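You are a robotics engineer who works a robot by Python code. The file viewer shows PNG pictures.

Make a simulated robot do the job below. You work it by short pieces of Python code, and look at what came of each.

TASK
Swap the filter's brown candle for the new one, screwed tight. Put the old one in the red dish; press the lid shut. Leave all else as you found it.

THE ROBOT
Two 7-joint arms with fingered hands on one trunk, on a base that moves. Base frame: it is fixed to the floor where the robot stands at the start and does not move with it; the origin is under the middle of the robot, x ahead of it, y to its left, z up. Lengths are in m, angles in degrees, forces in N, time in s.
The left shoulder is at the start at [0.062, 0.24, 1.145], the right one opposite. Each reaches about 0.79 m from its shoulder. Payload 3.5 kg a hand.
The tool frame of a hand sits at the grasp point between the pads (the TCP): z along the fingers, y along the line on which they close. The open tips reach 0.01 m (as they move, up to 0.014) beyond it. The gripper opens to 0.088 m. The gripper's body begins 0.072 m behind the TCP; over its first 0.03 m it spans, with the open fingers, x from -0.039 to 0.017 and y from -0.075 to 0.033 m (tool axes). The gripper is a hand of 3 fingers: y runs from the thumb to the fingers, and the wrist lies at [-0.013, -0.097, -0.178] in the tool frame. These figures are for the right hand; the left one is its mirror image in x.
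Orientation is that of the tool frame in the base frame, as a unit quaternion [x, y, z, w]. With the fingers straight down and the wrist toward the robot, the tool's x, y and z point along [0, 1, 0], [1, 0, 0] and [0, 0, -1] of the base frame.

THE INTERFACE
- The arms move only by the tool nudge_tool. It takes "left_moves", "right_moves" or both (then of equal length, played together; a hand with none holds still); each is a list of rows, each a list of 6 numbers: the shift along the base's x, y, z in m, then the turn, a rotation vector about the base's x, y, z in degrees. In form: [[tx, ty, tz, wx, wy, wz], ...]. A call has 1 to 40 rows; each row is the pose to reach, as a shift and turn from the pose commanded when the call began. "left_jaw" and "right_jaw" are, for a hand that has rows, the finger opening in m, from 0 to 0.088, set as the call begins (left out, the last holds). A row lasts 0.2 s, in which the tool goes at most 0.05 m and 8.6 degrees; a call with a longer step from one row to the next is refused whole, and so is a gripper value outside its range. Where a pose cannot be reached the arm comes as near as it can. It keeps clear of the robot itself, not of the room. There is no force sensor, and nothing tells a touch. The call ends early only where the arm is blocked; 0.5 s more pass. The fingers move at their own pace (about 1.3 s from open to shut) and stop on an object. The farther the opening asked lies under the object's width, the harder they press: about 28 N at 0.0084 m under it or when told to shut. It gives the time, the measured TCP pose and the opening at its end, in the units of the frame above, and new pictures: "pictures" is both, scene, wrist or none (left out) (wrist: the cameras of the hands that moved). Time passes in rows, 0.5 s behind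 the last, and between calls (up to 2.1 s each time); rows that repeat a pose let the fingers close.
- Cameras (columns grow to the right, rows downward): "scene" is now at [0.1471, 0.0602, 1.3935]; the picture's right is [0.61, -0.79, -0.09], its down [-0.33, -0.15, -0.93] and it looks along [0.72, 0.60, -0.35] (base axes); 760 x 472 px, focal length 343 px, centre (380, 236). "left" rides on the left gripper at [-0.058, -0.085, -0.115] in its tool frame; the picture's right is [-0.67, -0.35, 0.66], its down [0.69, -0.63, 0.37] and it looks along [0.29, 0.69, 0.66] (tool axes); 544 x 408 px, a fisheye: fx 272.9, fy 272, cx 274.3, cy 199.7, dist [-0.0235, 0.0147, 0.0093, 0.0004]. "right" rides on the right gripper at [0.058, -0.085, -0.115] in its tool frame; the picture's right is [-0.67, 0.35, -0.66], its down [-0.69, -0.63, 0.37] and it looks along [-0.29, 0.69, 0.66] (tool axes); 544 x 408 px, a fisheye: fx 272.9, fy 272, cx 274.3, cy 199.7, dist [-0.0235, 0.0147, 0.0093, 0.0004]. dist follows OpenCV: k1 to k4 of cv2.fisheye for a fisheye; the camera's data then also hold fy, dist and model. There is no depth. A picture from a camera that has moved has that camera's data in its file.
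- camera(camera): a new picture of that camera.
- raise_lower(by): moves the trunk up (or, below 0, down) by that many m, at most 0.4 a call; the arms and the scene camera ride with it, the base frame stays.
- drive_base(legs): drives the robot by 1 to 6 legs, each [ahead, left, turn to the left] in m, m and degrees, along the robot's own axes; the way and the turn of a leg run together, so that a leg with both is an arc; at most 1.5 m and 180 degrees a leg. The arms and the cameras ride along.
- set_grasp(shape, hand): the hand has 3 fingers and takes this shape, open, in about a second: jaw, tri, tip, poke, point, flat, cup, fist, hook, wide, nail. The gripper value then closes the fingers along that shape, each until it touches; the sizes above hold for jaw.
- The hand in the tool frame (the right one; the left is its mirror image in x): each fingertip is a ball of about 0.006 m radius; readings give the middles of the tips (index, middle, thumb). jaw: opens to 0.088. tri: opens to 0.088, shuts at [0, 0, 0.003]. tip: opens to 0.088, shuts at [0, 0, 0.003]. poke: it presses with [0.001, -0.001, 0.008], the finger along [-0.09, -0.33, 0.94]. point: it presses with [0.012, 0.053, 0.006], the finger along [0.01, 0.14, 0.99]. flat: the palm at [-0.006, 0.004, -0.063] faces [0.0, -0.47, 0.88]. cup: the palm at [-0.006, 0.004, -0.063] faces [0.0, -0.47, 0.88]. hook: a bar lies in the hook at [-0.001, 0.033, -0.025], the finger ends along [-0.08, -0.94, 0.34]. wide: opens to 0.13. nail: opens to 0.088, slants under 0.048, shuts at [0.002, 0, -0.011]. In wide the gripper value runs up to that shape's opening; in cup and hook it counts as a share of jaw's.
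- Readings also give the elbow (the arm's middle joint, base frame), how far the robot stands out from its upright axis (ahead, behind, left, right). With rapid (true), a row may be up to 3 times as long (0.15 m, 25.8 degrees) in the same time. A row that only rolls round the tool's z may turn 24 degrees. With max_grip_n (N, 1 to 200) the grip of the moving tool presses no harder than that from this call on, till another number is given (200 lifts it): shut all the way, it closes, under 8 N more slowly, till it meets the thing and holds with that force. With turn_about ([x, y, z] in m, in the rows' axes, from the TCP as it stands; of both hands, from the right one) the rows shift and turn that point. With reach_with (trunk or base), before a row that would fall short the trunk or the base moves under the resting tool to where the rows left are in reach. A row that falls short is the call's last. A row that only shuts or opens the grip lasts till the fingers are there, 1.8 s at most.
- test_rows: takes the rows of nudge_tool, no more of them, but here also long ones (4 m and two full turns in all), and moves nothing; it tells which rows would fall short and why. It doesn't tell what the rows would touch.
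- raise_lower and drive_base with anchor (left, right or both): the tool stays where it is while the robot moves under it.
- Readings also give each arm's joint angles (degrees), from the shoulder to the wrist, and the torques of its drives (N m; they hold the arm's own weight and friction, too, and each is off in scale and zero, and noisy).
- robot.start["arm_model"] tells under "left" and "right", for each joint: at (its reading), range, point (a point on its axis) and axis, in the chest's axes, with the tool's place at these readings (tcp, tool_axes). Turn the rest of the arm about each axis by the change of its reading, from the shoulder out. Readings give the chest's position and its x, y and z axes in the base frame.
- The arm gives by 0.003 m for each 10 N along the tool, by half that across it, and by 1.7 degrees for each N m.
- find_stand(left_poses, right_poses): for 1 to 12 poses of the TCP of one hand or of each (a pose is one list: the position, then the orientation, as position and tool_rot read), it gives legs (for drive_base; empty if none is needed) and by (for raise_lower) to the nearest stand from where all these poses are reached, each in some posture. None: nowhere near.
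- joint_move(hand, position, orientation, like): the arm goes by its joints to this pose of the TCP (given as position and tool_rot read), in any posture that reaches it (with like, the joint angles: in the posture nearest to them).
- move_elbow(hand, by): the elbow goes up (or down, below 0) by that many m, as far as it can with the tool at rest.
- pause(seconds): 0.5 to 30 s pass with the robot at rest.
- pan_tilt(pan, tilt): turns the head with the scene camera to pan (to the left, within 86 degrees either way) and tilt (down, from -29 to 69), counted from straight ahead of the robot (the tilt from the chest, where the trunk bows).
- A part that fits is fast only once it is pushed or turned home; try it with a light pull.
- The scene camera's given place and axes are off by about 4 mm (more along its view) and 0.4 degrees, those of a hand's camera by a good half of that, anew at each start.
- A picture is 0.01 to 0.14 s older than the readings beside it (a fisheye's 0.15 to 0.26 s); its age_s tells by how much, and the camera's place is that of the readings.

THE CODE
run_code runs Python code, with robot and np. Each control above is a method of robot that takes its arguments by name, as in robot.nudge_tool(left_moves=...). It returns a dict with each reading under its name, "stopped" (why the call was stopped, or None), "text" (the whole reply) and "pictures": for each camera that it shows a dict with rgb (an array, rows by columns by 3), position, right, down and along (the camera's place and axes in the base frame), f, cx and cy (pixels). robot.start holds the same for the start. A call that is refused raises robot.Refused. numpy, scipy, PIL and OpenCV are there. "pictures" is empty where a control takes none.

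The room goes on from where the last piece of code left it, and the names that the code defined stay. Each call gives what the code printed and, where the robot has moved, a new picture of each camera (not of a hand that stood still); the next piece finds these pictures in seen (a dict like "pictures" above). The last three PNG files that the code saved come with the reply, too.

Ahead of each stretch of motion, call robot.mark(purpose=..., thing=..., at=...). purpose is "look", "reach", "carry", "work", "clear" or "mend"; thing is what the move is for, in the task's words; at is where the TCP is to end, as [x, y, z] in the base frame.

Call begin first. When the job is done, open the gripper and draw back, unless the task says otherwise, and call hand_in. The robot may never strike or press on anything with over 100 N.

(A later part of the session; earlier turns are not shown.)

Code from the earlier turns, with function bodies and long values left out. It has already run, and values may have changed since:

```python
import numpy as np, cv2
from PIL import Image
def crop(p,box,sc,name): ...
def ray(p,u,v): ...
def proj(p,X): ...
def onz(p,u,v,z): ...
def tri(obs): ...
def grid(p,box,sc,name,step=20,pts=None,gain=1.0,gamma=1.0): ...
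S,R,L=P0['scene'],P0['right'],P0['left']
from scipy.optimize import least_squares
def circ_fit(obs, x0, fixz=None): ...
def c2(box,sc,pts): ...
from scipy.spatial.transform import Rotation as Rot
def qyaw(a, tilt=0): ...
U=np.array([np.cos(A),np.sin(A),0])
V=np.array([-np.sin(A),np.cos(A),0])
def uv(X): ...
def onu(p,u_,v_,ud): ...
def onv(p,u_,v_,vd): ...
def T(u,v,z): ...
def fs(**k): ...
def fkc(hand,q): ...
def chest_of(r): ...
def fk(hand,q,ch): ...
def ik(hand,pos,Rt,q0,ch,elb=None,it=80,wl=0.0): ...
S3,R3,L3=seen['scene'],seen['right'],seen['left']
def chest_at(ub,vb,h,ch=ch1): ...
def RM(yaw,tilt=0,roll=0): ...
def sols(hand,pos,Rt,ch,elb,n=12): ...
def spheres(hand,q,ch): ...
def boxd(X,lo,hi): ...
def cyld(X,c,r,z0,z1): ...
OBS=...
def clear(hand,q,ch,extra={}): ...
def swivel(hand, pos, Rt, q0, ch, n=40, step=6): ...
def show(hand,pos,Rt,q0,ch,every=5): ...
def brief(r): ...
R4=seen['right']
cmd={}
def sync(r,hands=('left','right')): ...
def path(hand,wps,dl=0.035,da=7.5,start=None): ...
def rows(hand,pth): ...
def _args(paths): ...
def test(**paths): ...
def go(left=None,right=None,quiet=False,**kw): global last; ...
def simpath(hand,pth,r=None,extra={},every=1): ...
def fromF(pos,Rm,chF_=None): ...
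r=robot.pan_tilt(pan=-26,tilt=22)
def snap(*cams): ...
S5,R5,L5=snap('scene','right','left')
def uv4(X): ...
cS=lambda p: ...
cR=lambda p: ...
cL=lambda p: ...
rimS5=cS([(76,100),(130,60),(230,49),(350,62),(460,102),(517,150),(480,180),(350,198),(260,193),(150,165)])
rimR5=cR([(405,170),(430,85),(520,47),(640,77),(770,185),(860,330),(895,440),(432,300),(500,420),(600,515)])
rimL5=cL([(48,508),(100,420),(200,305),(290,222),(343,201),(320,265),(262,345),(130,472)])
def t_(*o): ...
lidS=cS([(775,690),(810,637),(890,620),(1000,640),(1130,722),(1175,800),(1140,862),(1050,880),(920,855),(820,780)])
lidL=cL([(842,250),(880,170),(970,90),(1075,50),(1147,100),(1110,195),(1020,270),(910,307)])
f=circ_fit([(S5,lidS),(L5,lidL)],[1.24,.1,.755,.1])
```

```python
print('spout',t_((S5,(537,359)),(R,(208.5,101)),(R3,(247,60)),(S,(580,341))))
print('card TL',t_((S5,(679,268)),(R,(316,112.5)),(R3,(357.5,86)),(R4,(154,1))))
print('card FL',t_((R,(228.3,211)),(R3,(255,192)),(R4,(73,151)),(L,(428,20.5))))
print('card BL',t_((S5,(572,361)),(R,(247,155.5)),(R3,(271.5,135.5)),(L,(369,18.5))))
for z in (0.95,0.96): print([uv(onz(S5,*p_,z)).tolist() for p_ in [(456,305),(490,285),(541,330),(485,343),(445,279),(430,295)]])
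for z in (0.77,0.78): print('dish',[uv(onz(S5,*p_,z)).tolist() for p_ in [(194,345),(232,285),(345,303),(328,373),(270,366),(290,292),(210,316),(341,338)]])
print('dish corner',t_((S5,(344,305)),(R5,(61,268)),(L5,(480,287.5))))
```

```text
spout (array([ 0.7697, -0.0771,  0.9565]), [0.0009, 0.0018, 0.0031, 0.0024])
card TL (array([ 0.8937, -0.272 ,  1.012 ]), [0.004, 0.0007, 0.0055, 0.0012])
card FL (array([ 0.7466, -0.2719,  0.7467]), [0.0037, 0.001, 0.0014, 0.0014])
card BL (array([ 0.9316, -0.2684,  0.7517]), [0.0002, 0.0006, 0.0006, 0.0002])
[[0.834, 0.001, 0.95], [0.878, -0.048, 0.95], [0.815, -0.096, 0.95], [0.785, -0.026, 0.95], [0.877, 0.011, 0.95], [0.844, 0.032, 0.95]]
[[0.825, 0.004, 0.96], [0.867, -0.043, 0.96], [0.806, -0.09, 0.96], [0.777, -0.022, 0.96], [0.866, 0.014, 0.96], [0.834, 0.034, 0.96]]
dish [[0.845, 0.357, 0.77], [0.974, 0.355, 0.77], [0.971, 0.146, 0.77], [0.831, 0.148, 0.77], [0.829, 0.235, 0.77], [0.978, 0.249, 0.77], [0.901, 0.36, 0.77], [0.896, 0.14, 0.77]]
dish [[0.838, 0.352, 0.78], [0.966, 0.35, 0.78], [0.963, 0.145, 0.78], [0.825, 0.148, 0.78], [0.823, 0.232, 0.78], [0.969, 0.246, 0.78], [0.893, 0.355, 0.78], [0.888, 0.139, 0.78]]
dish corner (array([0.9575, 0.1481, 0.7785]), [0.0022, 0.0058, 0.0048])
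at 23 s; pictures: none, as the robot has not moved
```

```python
def segd(P,a,b):
    a=np.array(a);b=np.array(b);t=np.clip((P-a)@(b-a)/((b-a)@(b-a)),0,1);return np.linalg.norm(P-a-t*(b-a))
OBS['card']=lambda X:np.hypot(min(segd(X[[0,2]],(0.745,0.745),(0.894,1.015)),segd(X[[0,2]],(0.935,0.745),(0.894,1.015))),max(X[1]+0.268,0))
OBS['jug']=lambda X:min(cyld(X,(0.822,-0.043),0.058,0.74,0.958),cyld(X,(0.775,-0.073),0.012,0.93,0.958),cyld(X,(0.865,0.025),0.022,0.78,0.95))
robot.mark(purpose='reach',thing='brown candle in the filter',at=T(1.2,0.085,1.11).round(3).tolist())
r=robot.drive_base(legs=[[0.137,-0.063,0]]);brief(r);last=r;sync(r)
```

```text
t 25.4 stopped None
left uv [0.9931 0.2702 1.0807] yaw -12.3 z [ 0.559 -0.12  -0.82 ] open 0.0878 q [77.7, -5.5, -1.1, 111.9, 57.2, -117.7, 41.5] el [0.726 0.338 0.898] tq [12.01, -0.13, 0.48, 2.17, -0.05, 0.51, -0.02]
    clear {'wallL': (0.049, 'el')}
right uv [1.202  0.0836 1.1102] yaw 24.7 z [-0.001 -0.002 -1.   ] open 0.0874 q [138.2, 76.1, -101.8, 75.2, 123.3, -84.8, 56.5] el [ 0.939 -0.18   1.213] tq [12.8, -0.23, 7.42, -3.28, -0.4, 0.0, -0.13]
    clear {'jug': (0.044, 'sh')}
base [0.477 0.039 0.   ] 29.8 chest [0.4962, 0.1989, 1.0401] [0.713, 0.261, 0.314, 0.499]
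at 25 s; pictures: scene, right, left
```

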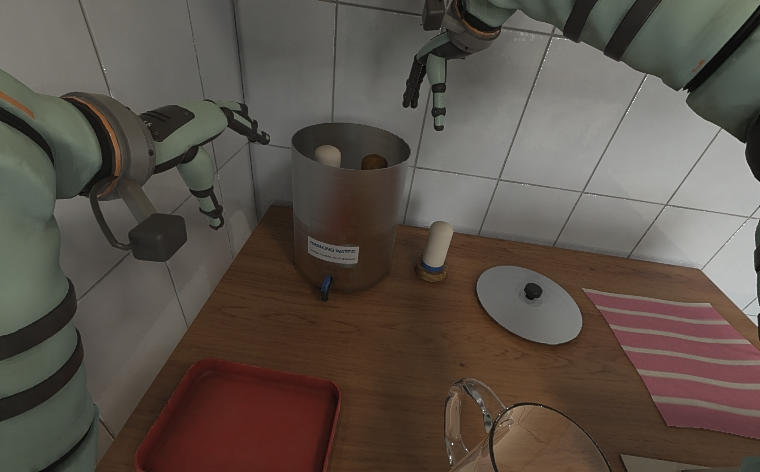

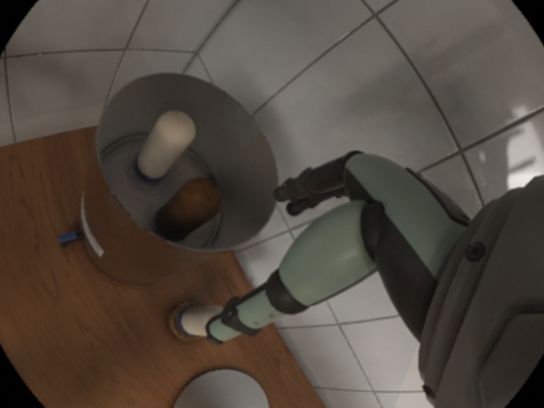

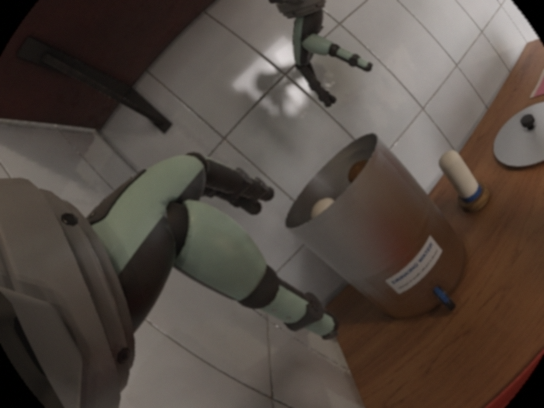

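```python
S6,R6,L6=snap('scene','right','left');r6=last
grid(S6,(280,110,470,310),6,'a.png',gamma=.8,step=10)
grid(R6,(80,60,310,290),5.5,'b.png',gamma=.65,step=10)
grid(L6,(275,110,505,330),5.5,'c.png',gamma=.7,step=10)
```

```text
at 25 s; pictures: a.png, b.png, c.png
```

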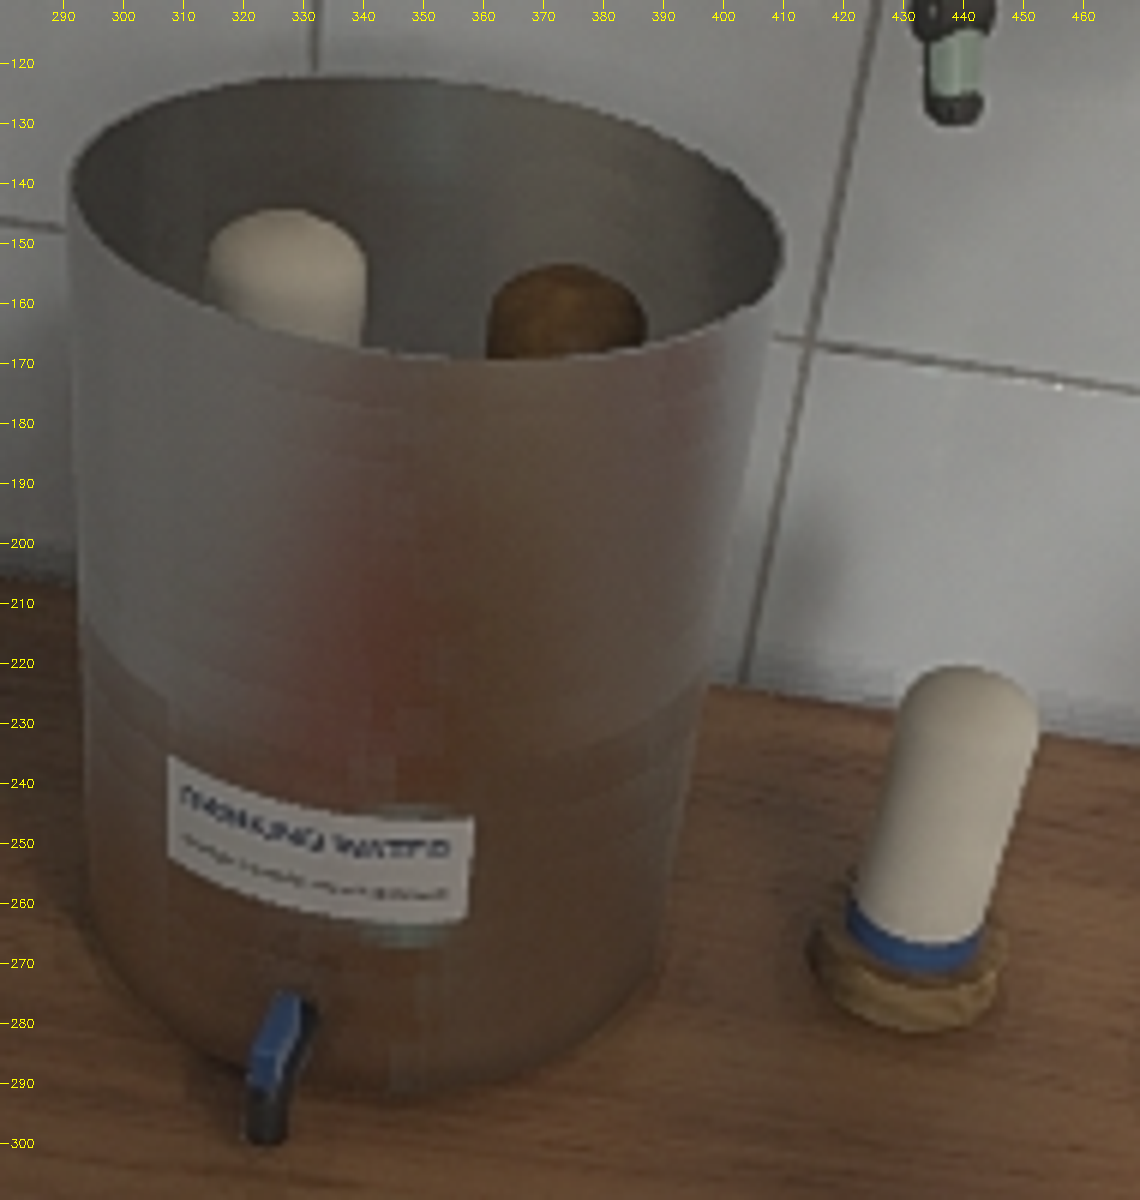

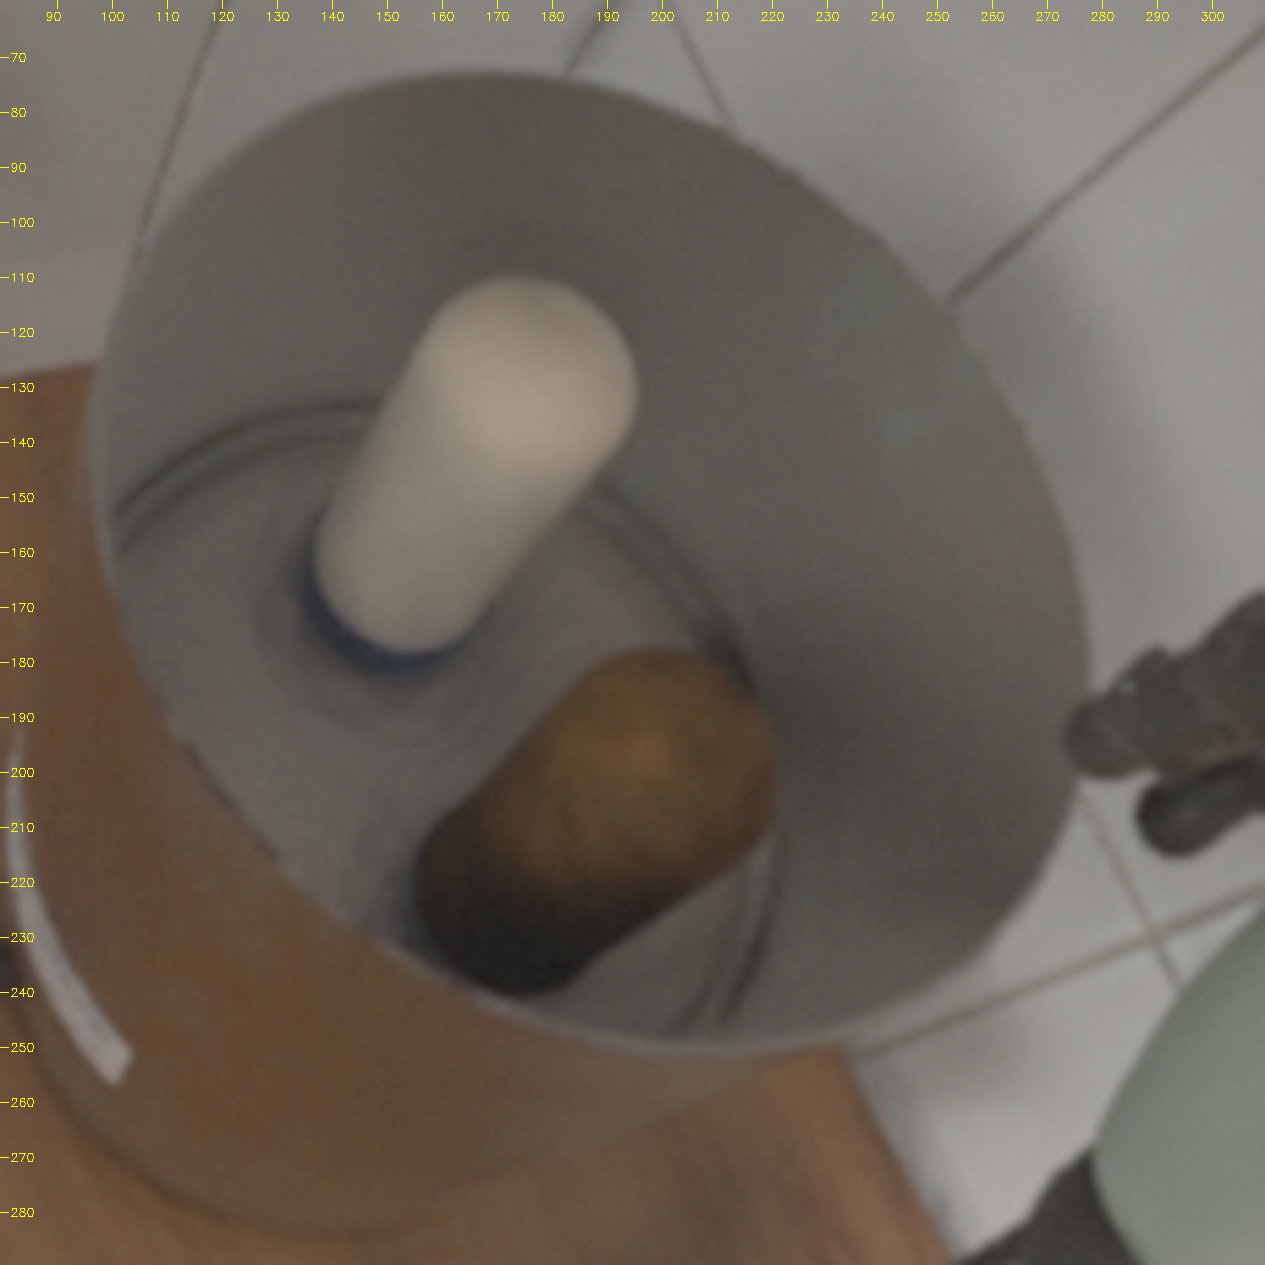

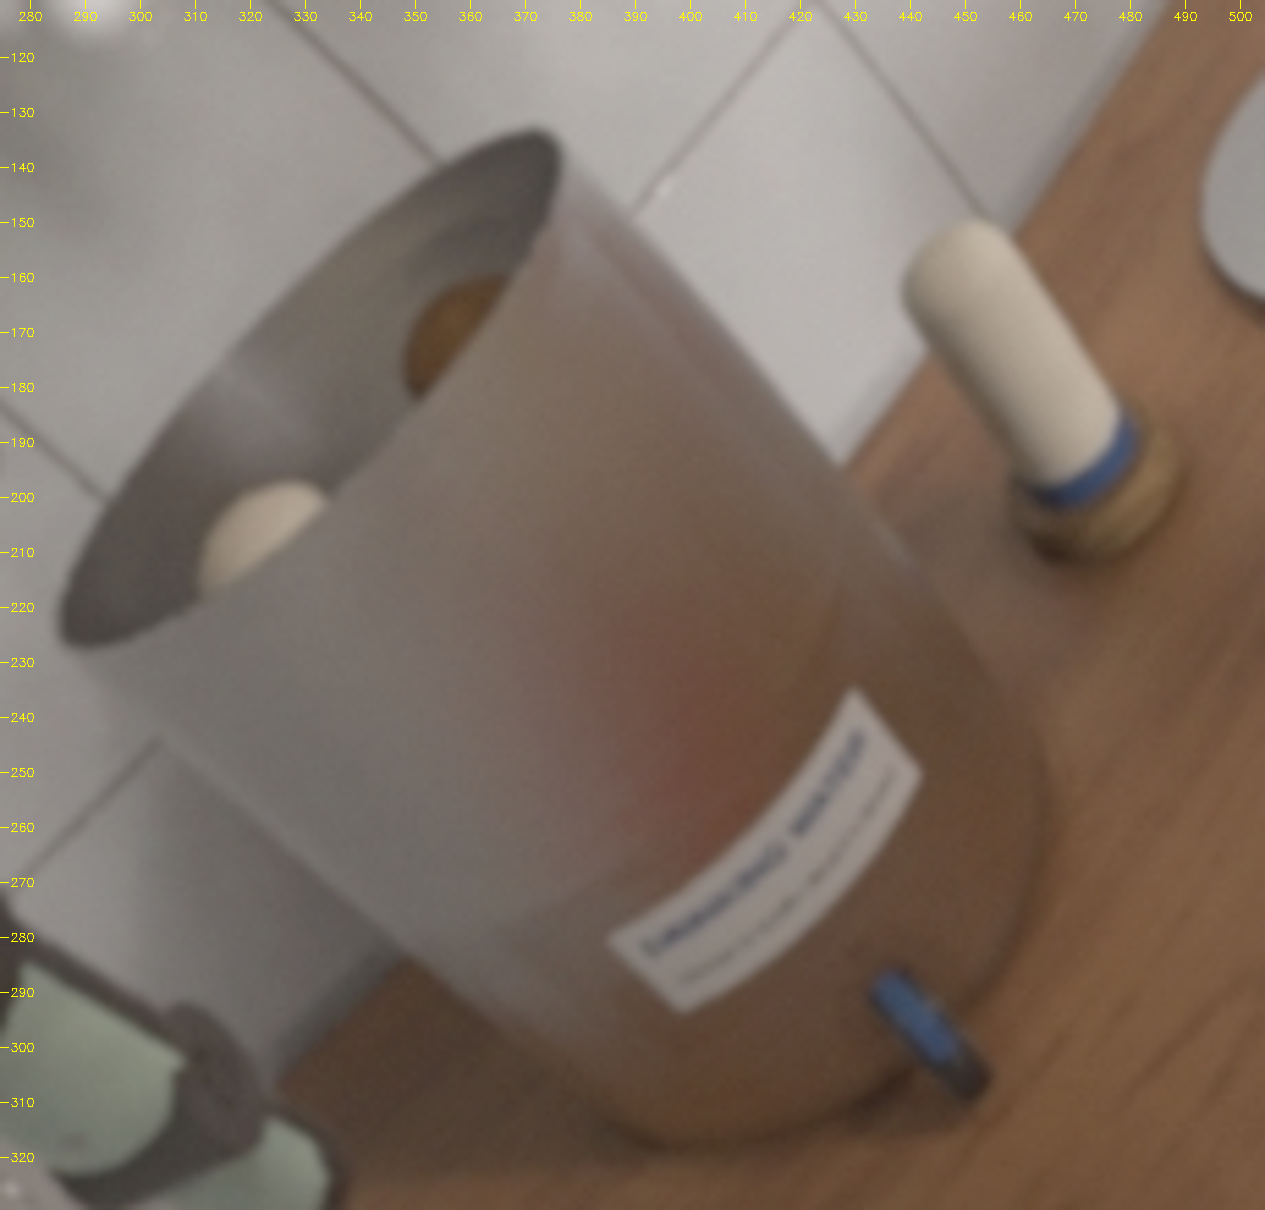

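```python
def tips(r,h):
    Rm=Rot.from_quat(r[h+'_tool_rot']).as_matrix();return np.array(r[h+'_position'])+np.array(r[h+'_fingertips'])@Rm.T
TP=np.vstack([tips(r6,'right'),tips(r6,'left')])
def mosaic(items,name,half=16,sc=10,gamma=.6):
    ims=[]
    for p,(u,v) in items:
        u0,v0=int(round(u))-half,int(round(v))-half
        rgb=((p['rgb']/255.)**gamma*255).astype(np.uint8)
        im=np.array(Image.fromarray(rgb).crop((u0,v0,u0+2*half,v0+2*half)).resize((2*half*sc,2*half*sc),Image.BICUBIC))
        x,y=int((u-u0+.5)*sc),int((v-v0+.5)*sc);cv2.drawMarker(im,(x,y),(255,0,0),0,12,1);cv2.putText(im,'%.1f,%.1f'%(u,v),(2,12),0,.45,(255,255,0),1);ims.append(im)
    while len(ims)%3: ims.append(ims[0]*0)
    Image.fromarray(np.vstack([np.hstack(ims[i:i+3]) for i in range(0,len(ims),3)])).save(name)
mosaic([(S6,q) for q in proj(S6,TP)]+[(L6,q) for q in proj(L6,TP[:3])],'a.png')
mosaic([(R6,q) for q in proj(R6,TP[:3])]+[(L6,q) for q in proj(L6,TP[3:])],'b.png')
```

```text
at 25 s; pictures: a.png, b.png
```

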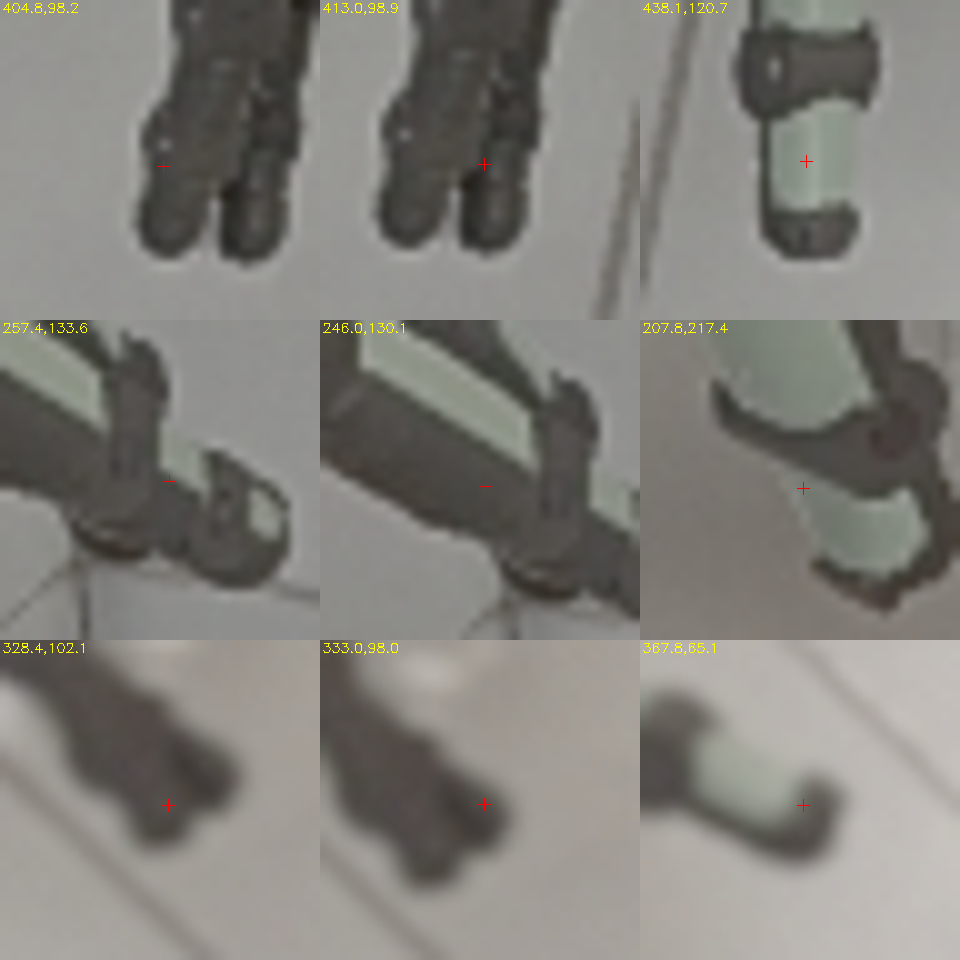

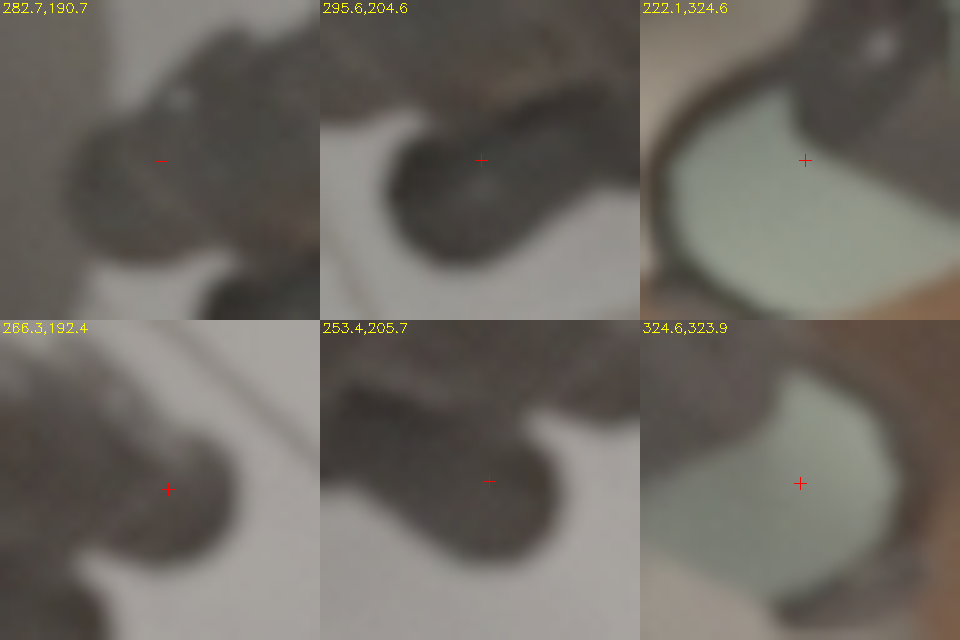

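```python
def corr(p,x):
    Rc=np.stack([p['right'],p['down'],p['along']],1)
    Rc=Rot.from_matrix(Rc).as_matrix()
    q=dict(p);q['position']=np.array(p['position'])+Rc@x[:3];Rn=Rc@Rot.from_rotvec(x[3:6]).as_matrix()
    q['right'],q['down'],q['along']=Rn.T;return q
def rays(p,pts): return np.array([ray(p,*q)[1] for q in pts])
def circ_res(p,pts,c,r):
    th=np.linspace(0,2*np.pi,361)
    q=proj(p,np.stack([c[0]+r*np.cos(th),c[1]+r*np.sin(th),np.full_like(th,c[2])],1))
    a=q[:-1];ab=q[1:]-a;out=[]
    for w in pts:
        t=np.clip(((w-a)*ab).sum(1)/(ab*ab).sum(1),0,1);d=w-(a+t[:,None]*ab);i=np.argmin((d*d).sum(1))
        out.append((ab[i,0]*d[i,1]-ab[i,1]*d[i,0])/np.linalg.norm(ab[i]))
    return np.array(out)
def cand_res(p,pts,top,rc,hd,axis=None):
    o=np.array(p['position']);D=rays(p,pts);c=np.array(top,float)
    if axis is not None:
        Ra=Rot.align_vectors([[0,0,1]],[axis])[0].as_matrix();o=Ra@(o-c)+c;D=D@Ra.T
    c=c-[0,0,hd];Sx=np.array([1,1,rc/hd]);o2=(o-c)*Sx;out=[]
    for d in D:
        d=d*Sx;d/=np.linalg.norm(d)
        t=-(o2[:2]@d[:2])/(d[:2]@d[:2]);X=o2+t*d
        if X[2]<0: dist=np.linalg.norm(X[:2])
        else: dist=np.linalg.norm(o2-(o2@d)*d)
        out.append((dist-rc)/np.linalg.norm(o-c)*p['f'])
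    return np.array(out)
dS=lambda p:c2((280,110),6,p);dR=lambda p:c2((80,60),5.5,p);dL=lambda p:c2((275,110),5.5,p)
PICS={'S5':('s',S5),'R5':('r',R5),'L5':('l',L5),'S6':('s',S6),'R6':('r',R6),'L6':('l',L6)}
RIM={'S5':rimS5,'R5':rimR5,'L5':rimL5,
 'S6':dS([(69,187),(110,124),(200,90),(360,76),(550,100),(700,158),(785,245),(740,315),(600,357),(450,358),(300,335),(150,275)]),
 'R6':dR([(92,430),(135,270),(260,135),(480,70),(720,130),(880,240),(1040,470),(1090,690),(1040,870),(900,1012),(700,1050),(480,1002),(290,880),(135,660)]),
 'L6':dL([(58,625),(110,497),(220,360),(360,225),(470,150),(540,127),(562,165),(505,283),(420,402),(330,497),(200,600),(100,647)])}
CB={'S5':cS([(335,190),(350,169),(381,160),(412,168),(430,190)]),'R5':cR([(560,458),(610,412),(660,389),(710,408),(735,465),(715,520)]),
 'S6':dS([(487,345),(492,303),(520,273),(565,263),(615,276),(647,315)]),'R6':dR([(470,785),(530,720),(590,665),(660,648),(730,670),(775,740),(770,820),(700,887),(630,930)]),'L6':dL([(408,385),(405,345),(430,303),(480,278)])}
CW={'S5':cS([(160,163),(175,134),(210,124),(243,137),(257,168)]),'R5':cR([(460,275),(510,198),(560,171),(610,192),(634,245),(610,300),(540,347)]),
 'S6':dS([(206,285),(215,243),(250,215),(290,208),(340,222),(366,265),(364,325)]),'R6':dR([(340,490),(385,405),(440,310),(520,273),(600,302),(637,380),(610,455),(555,525),(500,595)]),'L6':dL([(198,580),(215,525),(255,490),(295,482)])}
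CN={'S5':cS([(572,565),(585,500),(600,450),(640,430),(672,445),(683,475),(668,535),(655,585)]),'L5':cL([(690,405),(640,345),(606,297),(620,262),(655,247),(690,278),(750,360)]),
 'S6':dS([(862,870),(880,790),(900,710),(925,677),(965,665),(1015,682),(1038,725),(1015,820),(990,910)]),'L6':dL([(1020,465),(960,383),(903,300),(920,250),(975,219),(1010,240),(1060,315),(1110,395)]),'R5':cR([(520,915),(590,895),(655,878),(580,1013)])}
LID={'S5':lidS,'L5':lidL,'R5':c2((200,300),7,[(186,490),(215,350),(270,260),(560,158),(660,225),(725,350),(741,460),(715,600),(640,715),(270,725),(210,620)])}
PT={'TR':{'S5':cS([(323,506)])[0],'L5':cL([(530,541)])[0],'R5':cR([(272,658)])[0],'S6':dS([(474,818)])[0],'L6':dL([(854,686)])[0],'R6':dR([(134,1053)])[0]},
 'BR':{'S5':cS([(319,575)])[0],'L5':cL([(584,596)])[0],'R5':cR([(227,698)])[0],'S6':dS([(467,917)])[0],'L6':dL([(924,772)])[0],'R6':dR([(115,1086)])[0]},
 'TL':{'S5':cS([(131,465)])[0],'L5':cL([(380,692)])[0],'R5':cR([(184,415)])[0],'S6':dS([(168,754)])[0],'L6':dL([(606,938)])[0]},
 'BL':{'S5':cS([(131,536)])[0],'L5':cL([(433,746)])[0],'S6':dS([(168,856)])[0],'L6':dL([(682,1014)])[0]},
 'tile':{'S5':cS([(540,240)])[0],'L5':cL([(584,87)])[0],'S6':dS([(812,345)])[0],'L6':dL([(815,3)])[0]}}
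del PT['tile']
KN=[('R6',TP[0],(280.5,193.7),.4),('R6',TP[1],(293.6,207.9),.4),('L6',TP[3],(265.5,193.0),.4),('L6',TP[4],(253.3,206.8),.4),('S6',TP[0],(405.6,104),.6),('S6',TP[1],(413.7,104.7),.6),('S6',TP[3],(264.5,139.5),1.2),('L6',TP[0],(327.3,103.7),.7),('L6',TP[1],(332.3,99.5),.7)]
names=list(PICS)
def unpack(x):
    cam={'s':x[0:6],'r':x[6:12],'l':x[12:18]};i=18
    nz=x[i:i+6*len(names)].reshape(-1,6);i+=6*len(names)
    return cam,nz,x[i:]
def BA(x,verbose=False):
    cam,nz,g=unpack(x)
    P={n:corr(PICS[n][1],cam[PICS[n][0]]+nz[k]) for k,n in enumerate(names)}
    out={}
    out['prior']=np.r_[cam['s']/np.r_[.003,.003,.005,[.006]*3],cam['r']/np.r_[.002,.002,.003,[.004]*3],cam['l']/np.r_[.002,.002,.003,[.004]*3],(nz/np.r_[[.0005]*3,[.0012]*3]).ravel()]
    for n,p in RIM.items(): out['rim'+n]=circ_res(P[n],p,g[0:3],g[3])/.6
    for k,(C,j) in enumerate(((CB,4),(CW,7),(CN,10))):
        for n,p in C.items(): out['c%d'%k+n]=cand_res(P[n],p,g[j:j+3],g[13],g[14])/.6
    for n,p in LID.items(): out['lid'+n]=circ_res(P[n],p,g[15:18],g[18])/.6
    for k,(m,o) in enumerate(PT.items()):
        out[m]=np.concatenate([proj(P[n],g[19+3*k:22+3*k])[0]-w for n,w in o.items()])/.6
    out['kn']=np.concatenate([(proj(P[n],X)[0]-w)/sg for n,X,w,sg in KN])
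    if verbose: print({k:round(float(np.sqrt((v**2).mean())),2) for k,v in out.items()})
    return np.concatenate(list(out.values()))
g0=np.r_[T(1.268,.19,1.019),.102,T(1.268,.147,.995),T(1.278,.233,.995),T(1.27,-.005,.875),.023,.018,T(1.21,-.204,.76),.106]
for m,o in PT.items(): g0=np.r_[g0,tri([(PICS[n][1],*w) for n,w in o.items()])[0]]
x0=np.r_[np.zeros(18+6*len(names)),g0]
o=least_squares(BA,x0,x_scale=0.003,loss='soft_l1',max_nfev=25);BA(o.x,True)
CAM,nz,g=unpack(o.x)
for k,v in CAM.items(): print(k,(v[:3]*1000).round(1),np.degrees(v[3:]).round(2))
print('rim',uv4(g[0:3]),g[3].round(4),'brown',uv4(g[4:7]),'white',uv4(g[7:10]),'new',uv4(g[10:13]),'rc,hd',g[13:15].round(4),'lid',uv4(g[15:18]),g[18].round(4))
print([uv4(g[19+3*k:22+3*k]) for k in range(4)])
```

```text
{'prior': 0.55, 'rimS5': 1.09, 'rimR5': 0.93, 'rimL5': 0.96, 'rimS6': 0.59, 'rimR6': 0.66, 'rimL6': 0.74, 'c0S5': 0.38, 'c0R5': 1.04, 'c0S6': 0.44, 'c0R6': 0.69, 'c0L6': 0.5, 'c1S5': 0.49, 'c1R5': 2.95, 'c1S6': 0.62, 'c1R6': 0.7, 'c1L6': 0.22, 'c2S5': 0.37, 'c2L5': 0.97, 'c2S6': 0.44, 'c2L6': 0.82, 'c2R5': 1.01, 'lidS5': 0.92, 'lidL5': 0.56, 'lidR5': 0.4, 'TR': 0.46, 'BR': 0.35, 'TL': 0.37, 'BL': 0.32, 'kn': 0.59}
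s [ -2.4  -0.5 -10.2] [0.46 0.03 0.03]
r [ 1.6 -2.6 -0.2] [-0.09  0.    0.03]
l [ 0.6  0.3 -1.1] [ 0.33 -0.1   0.03]
rim [1.2661 0.1896 1.0245] 0.1028 brown [1.2633 0.1471 1.0097] white [1.273  0.2335 1.0107] new [ 1.27   -0.0043  0.8853] rc,hd [0.0236 0.017 ] lid [ 1.2138 -0.2061  0.7642] 0.1078
[array([1.1707, 0.1523, 0.8746]), array([1.17  , 0.1517, 0.8353]), array([1.1788, 0.2468, 0.8757]), array([1.1796, 0.2475, 0.8351])]
at 25 s; pictures: none, as the robot has not moved
```

```python
POT=g[0:3].copy();RP=g[3];BR=g[4:7].copy();WH=g[7:10].copy();NEW=g[10:13].copy();RC=g[13];HD=g[14];LIDC=g[15:18].copy()
def C(p,k): return corr(p,CAM[k])
def pathn(hand,wps,n,start=None,smooth=True):
    dense=path(hand,wps,dl=0.002,da=0.4,start=start);dense=[start or cmd[hand]]+dense
    t=np.arange(1,n+1)/n
    return [dense[int(round(x*(len(dense)-1)))] for x in t]
OFF=np.array([-0.0015,0,0])
def cpose(yaw,z,c=None):
    c=BR if c is None else c;Rm=RM(yaw);p=np.array([c[0],c[1],z])-Rm@OFF;return (p,Rm)
phi=np.radians(32);HP=POT+(RP-0.001)*(-np.cos(phi)*U+np.sin(phi)*V);HP[2]=1.008
RH=RM(-27,26);HP=HP-RH@np.array([0.001,0,0.003])*[1,1,0]
print(uv4(HP))
pl=pathn('left',[(HP+[0,0,0.045]-0.012*U,RH)],7)
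pr=pathn('right',[cpose(12,1.05)],7)
test(left=pl,right=pr);simpath('left',pl,every=6);simpath('right',pr,every=6)
pl2=pl+path('left',[(HP,RH)],start=pl[-1],dl=0.015)
for yaw in (12,76,80,-35,-42):
    pr2=pr+path('right',[cpose(12,0.975)],start=pr[-1],dl=0.025)
    pr2+= [cpose(a,0.975) for a in np.linspace(12,yaw,9)[1:]]
    print(yaw)
    if yaw>0: test(left=pl2,right=pr2)
    else: test(right=pr2)
```

```text
[1.1782 0.2432 1.008 ]
TEST {'left': 7, 'right': 7} every row is in reach
0 [  79.   -4.   -1.  104.   57. -111.   36.] 0.0 el [0.733 0.343 0.908] {'wallL': (0.044, 'el')}
6 [105.  -2.   2.  40.  60. -75.  -2.] 0.0 el [0.768 0.334 1.042] {'wallL': (0.053, 'el')}
0 [ 137.   73. -102.   73.  122.  -83.   58.] 0.0 el [ 0.948 -0.169  1.209] {'jug': (0.044, 'sh')}
6 [ 129.   57. -105.   54.  119.  -79.   64.] 0.0 el [ 0.968 -0.083  1.186] {'jug': (0.041, 'sh')}
12
TEST {'left': 11, 'right': 18} every row is in reach
76
TEST {'left': 11, 'right': 18} every row is in reach
80
TEST {'left': 11, 'right': 18} every row is in reach
-35
TEST {'right': 18} every row is in reach
-42
TEST {'right': 18} every row is in reach
at 25 s; pictures: scene
```

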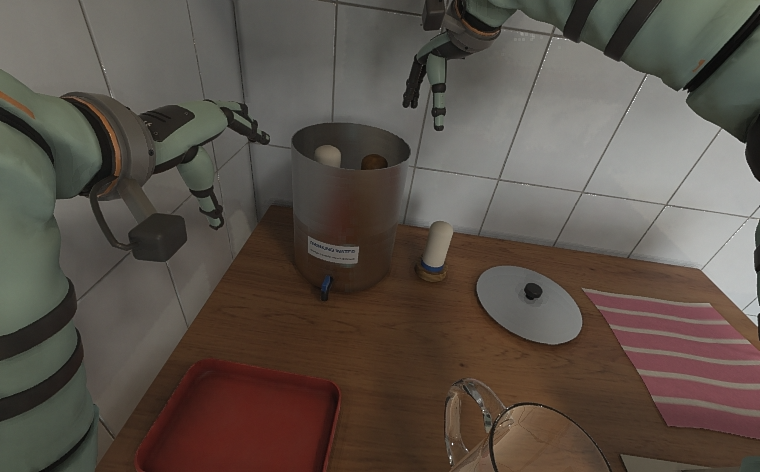

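```python
robot.mark(purpose='reach',thing='brown candle, and the rim to steady the filter',at=cpose(12,0.975)[0].round(3).tolist())
r=go(left=pl,right=pr,left_jaw=0.036,right_jaw=0.07)
S7,R7,L7=snap('scene','right','left');r7=r
def circ(c,r_,n=90):
    th=np.linspace(0,2*np.pi,n,endpoint=False);return np.stack([c[0]+r_*np.cos(th),c[1]+r_*np.sin(th),np.full(n,c[2])],1)
def candle_pts(top):
    return np.vstack([circ(top-[0,0,HD],RC,24),circ(top-[0,0,HD*.3],RC*.714,16),circ(top-[0,0,.1],RC,24),top])
M=np.vstack([circ(POT,RP),candle_pts(BR),candle_pts(WH),tips(r,'right'),tips(r,'left')])
grid(R7,(70,40,400,370),3.5,'a.png',gamma=.65,pts=proj(C(R7,'r'),M))
grid(L7,(180,80,480,380),3.5,'b.png',gamma=.65,pts=proj(C(L7,'l'),M))
```

```text
STOPPED stopped in row 5 (left hand): the arm was blocked; the commanded pose is now the measured one
t 26.8 stopped stopped in row 5 (left hand): the arm was blocked; the commanded pose is now the measured one
left uv [1.0757 0.2541 1.0664] yaw -19.9 z [ 0.475 -0.156 -0.866] open 0.0331 q [88.1, 9.2, -14.9, 85.7, 64.3, -89.9, 33.1] el [0.736 0.401 0.967] tq [14.21, 3.04, 2.99, 2.97, -0.08, 0.53, -0.01]
    clear {'wallL': (-0.013, 'el')}
right uv [1.232  0.1176 1.0787] yaw 18.2 z [-0.01   0.001 -1.   ] open 0.0535 q [133.9, 67.5, -103.5, 66.4, 120.4, -81.5, 61.1] el [ 0.955 -0.135  1.204] tq [13.86, 1.23, 7.51, -3.62, -0.36, -0.11, -0.08]
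    clear {'jug': (0.043, 'sh')}
base [0.477 0.039 0.   ] 29.8 chest [0.4959, 0.1986, 1.0399] [0.751, 0.261, 0.306, 0.467]
at 27 s; pictures: scene, right, left, a.png, b.png
```

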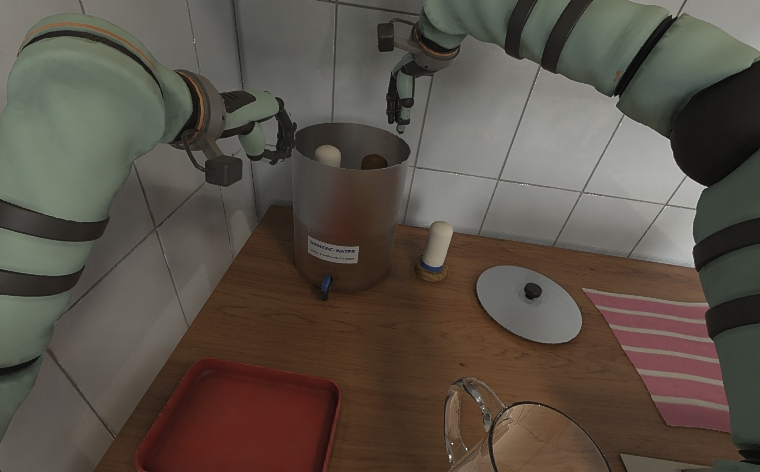

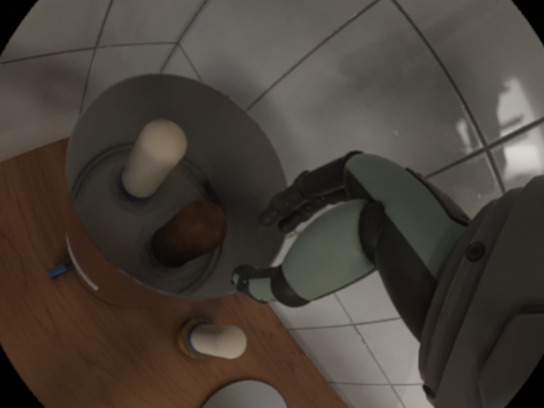

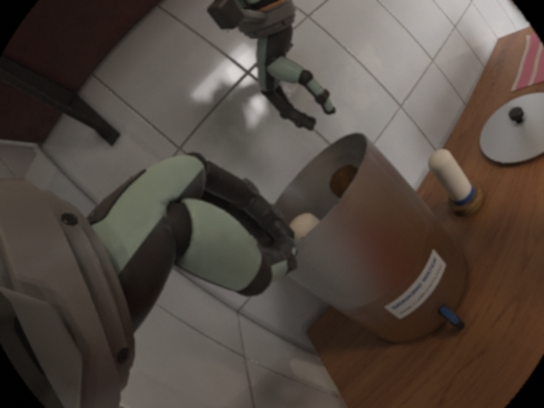

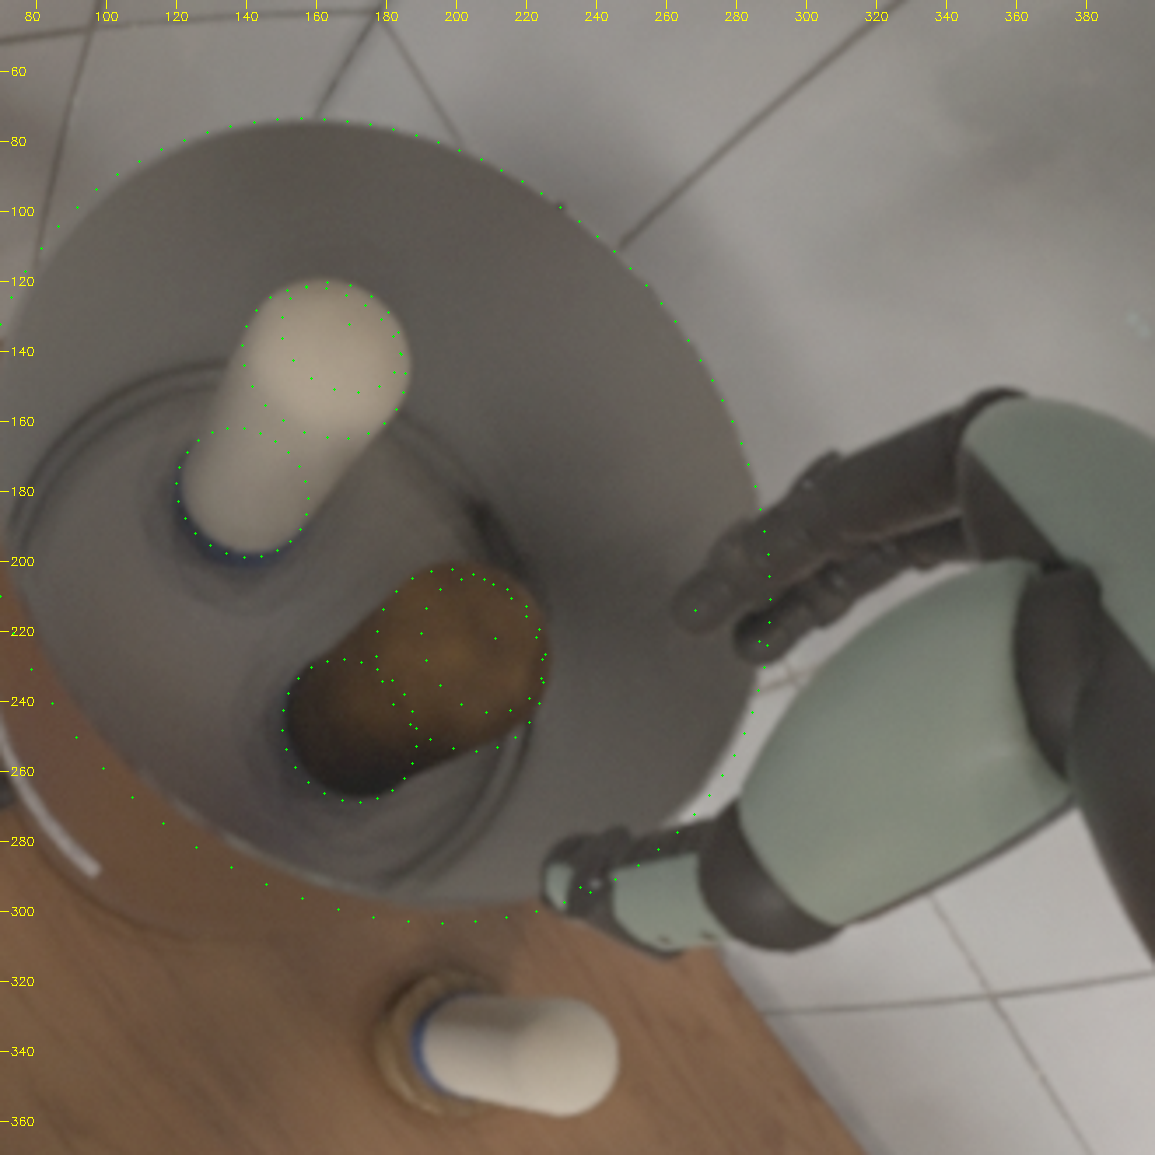

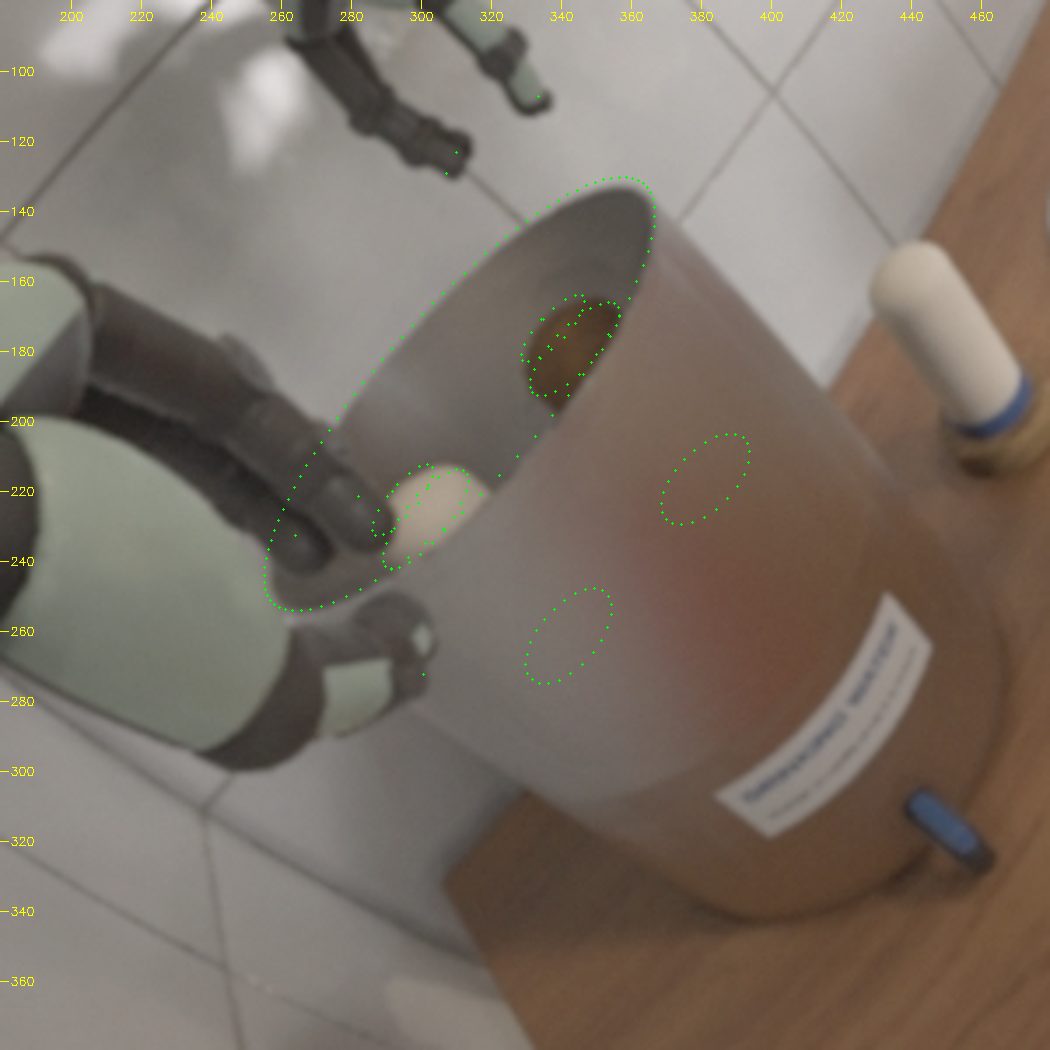

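```python
robot.mark(purpose='mend',thing='left elbow away from the wall',at=np.round(last['left_position'],3).tolist())
r=robot.move_elbow(hand='left',by=-0.03);brief(r);last=r;sync(r)
t=robot.camera(camera='right');print(t['text'])
S7,R7,L7=snap('scene','right','left');r7=r
M=np.vstack([circ(POT,RP),candle_pts(BR),candle_pts(WH),candle_pts(NEW),tips(r,'right'),tips(r,'left')])
grid(R7,(60,40,390,370),3.5,'a.png',gamma=.65,pts=proj(C(R7,'r'),M))
grid(L7,(180,80,500,380),3.5,'b.png',gamma=.65,pts=proj(C(L7,'l'),M))
```

```text
t 28.2 stopped None
left uv [1.0767 0.2554 1.0661] yaw -19.8 z [ 0.474 -0.159 -0.866] open 0.0358 q [86.7, -1.3, -3.1, 85.6, 57.9, -98.0, 26.9] el [0.744 0.356 0.944] tq [14.07, 1.78, 1.15, 3.78, 0.0, 0.5, 0.02]
    clear {'wallL': (0.033, 'el')}
right uv [1.2343 0.1161 1.0779] yaw 18.2 z [-0.01   0.001 -1.   ] open 0.0695 q [134.0, 67.7, -103.5, 66.5, 120.5, -81.5, 61.1] el [ 0.957 -0.14   1.205] tq [14.39, 1.78, 7.19, -3.08, -0.39, -0.06, 0.02]
    clear {'jug': (0.041, 'sh')}
base [0.477 0.039 0.   ] 29.8 chest [0.4969, 0.1989, 1.0391] [0.753, 0.261, 0.313, 0.468]
taken
at 28 s; pictures: scene, right, left, a.png, b.png
```

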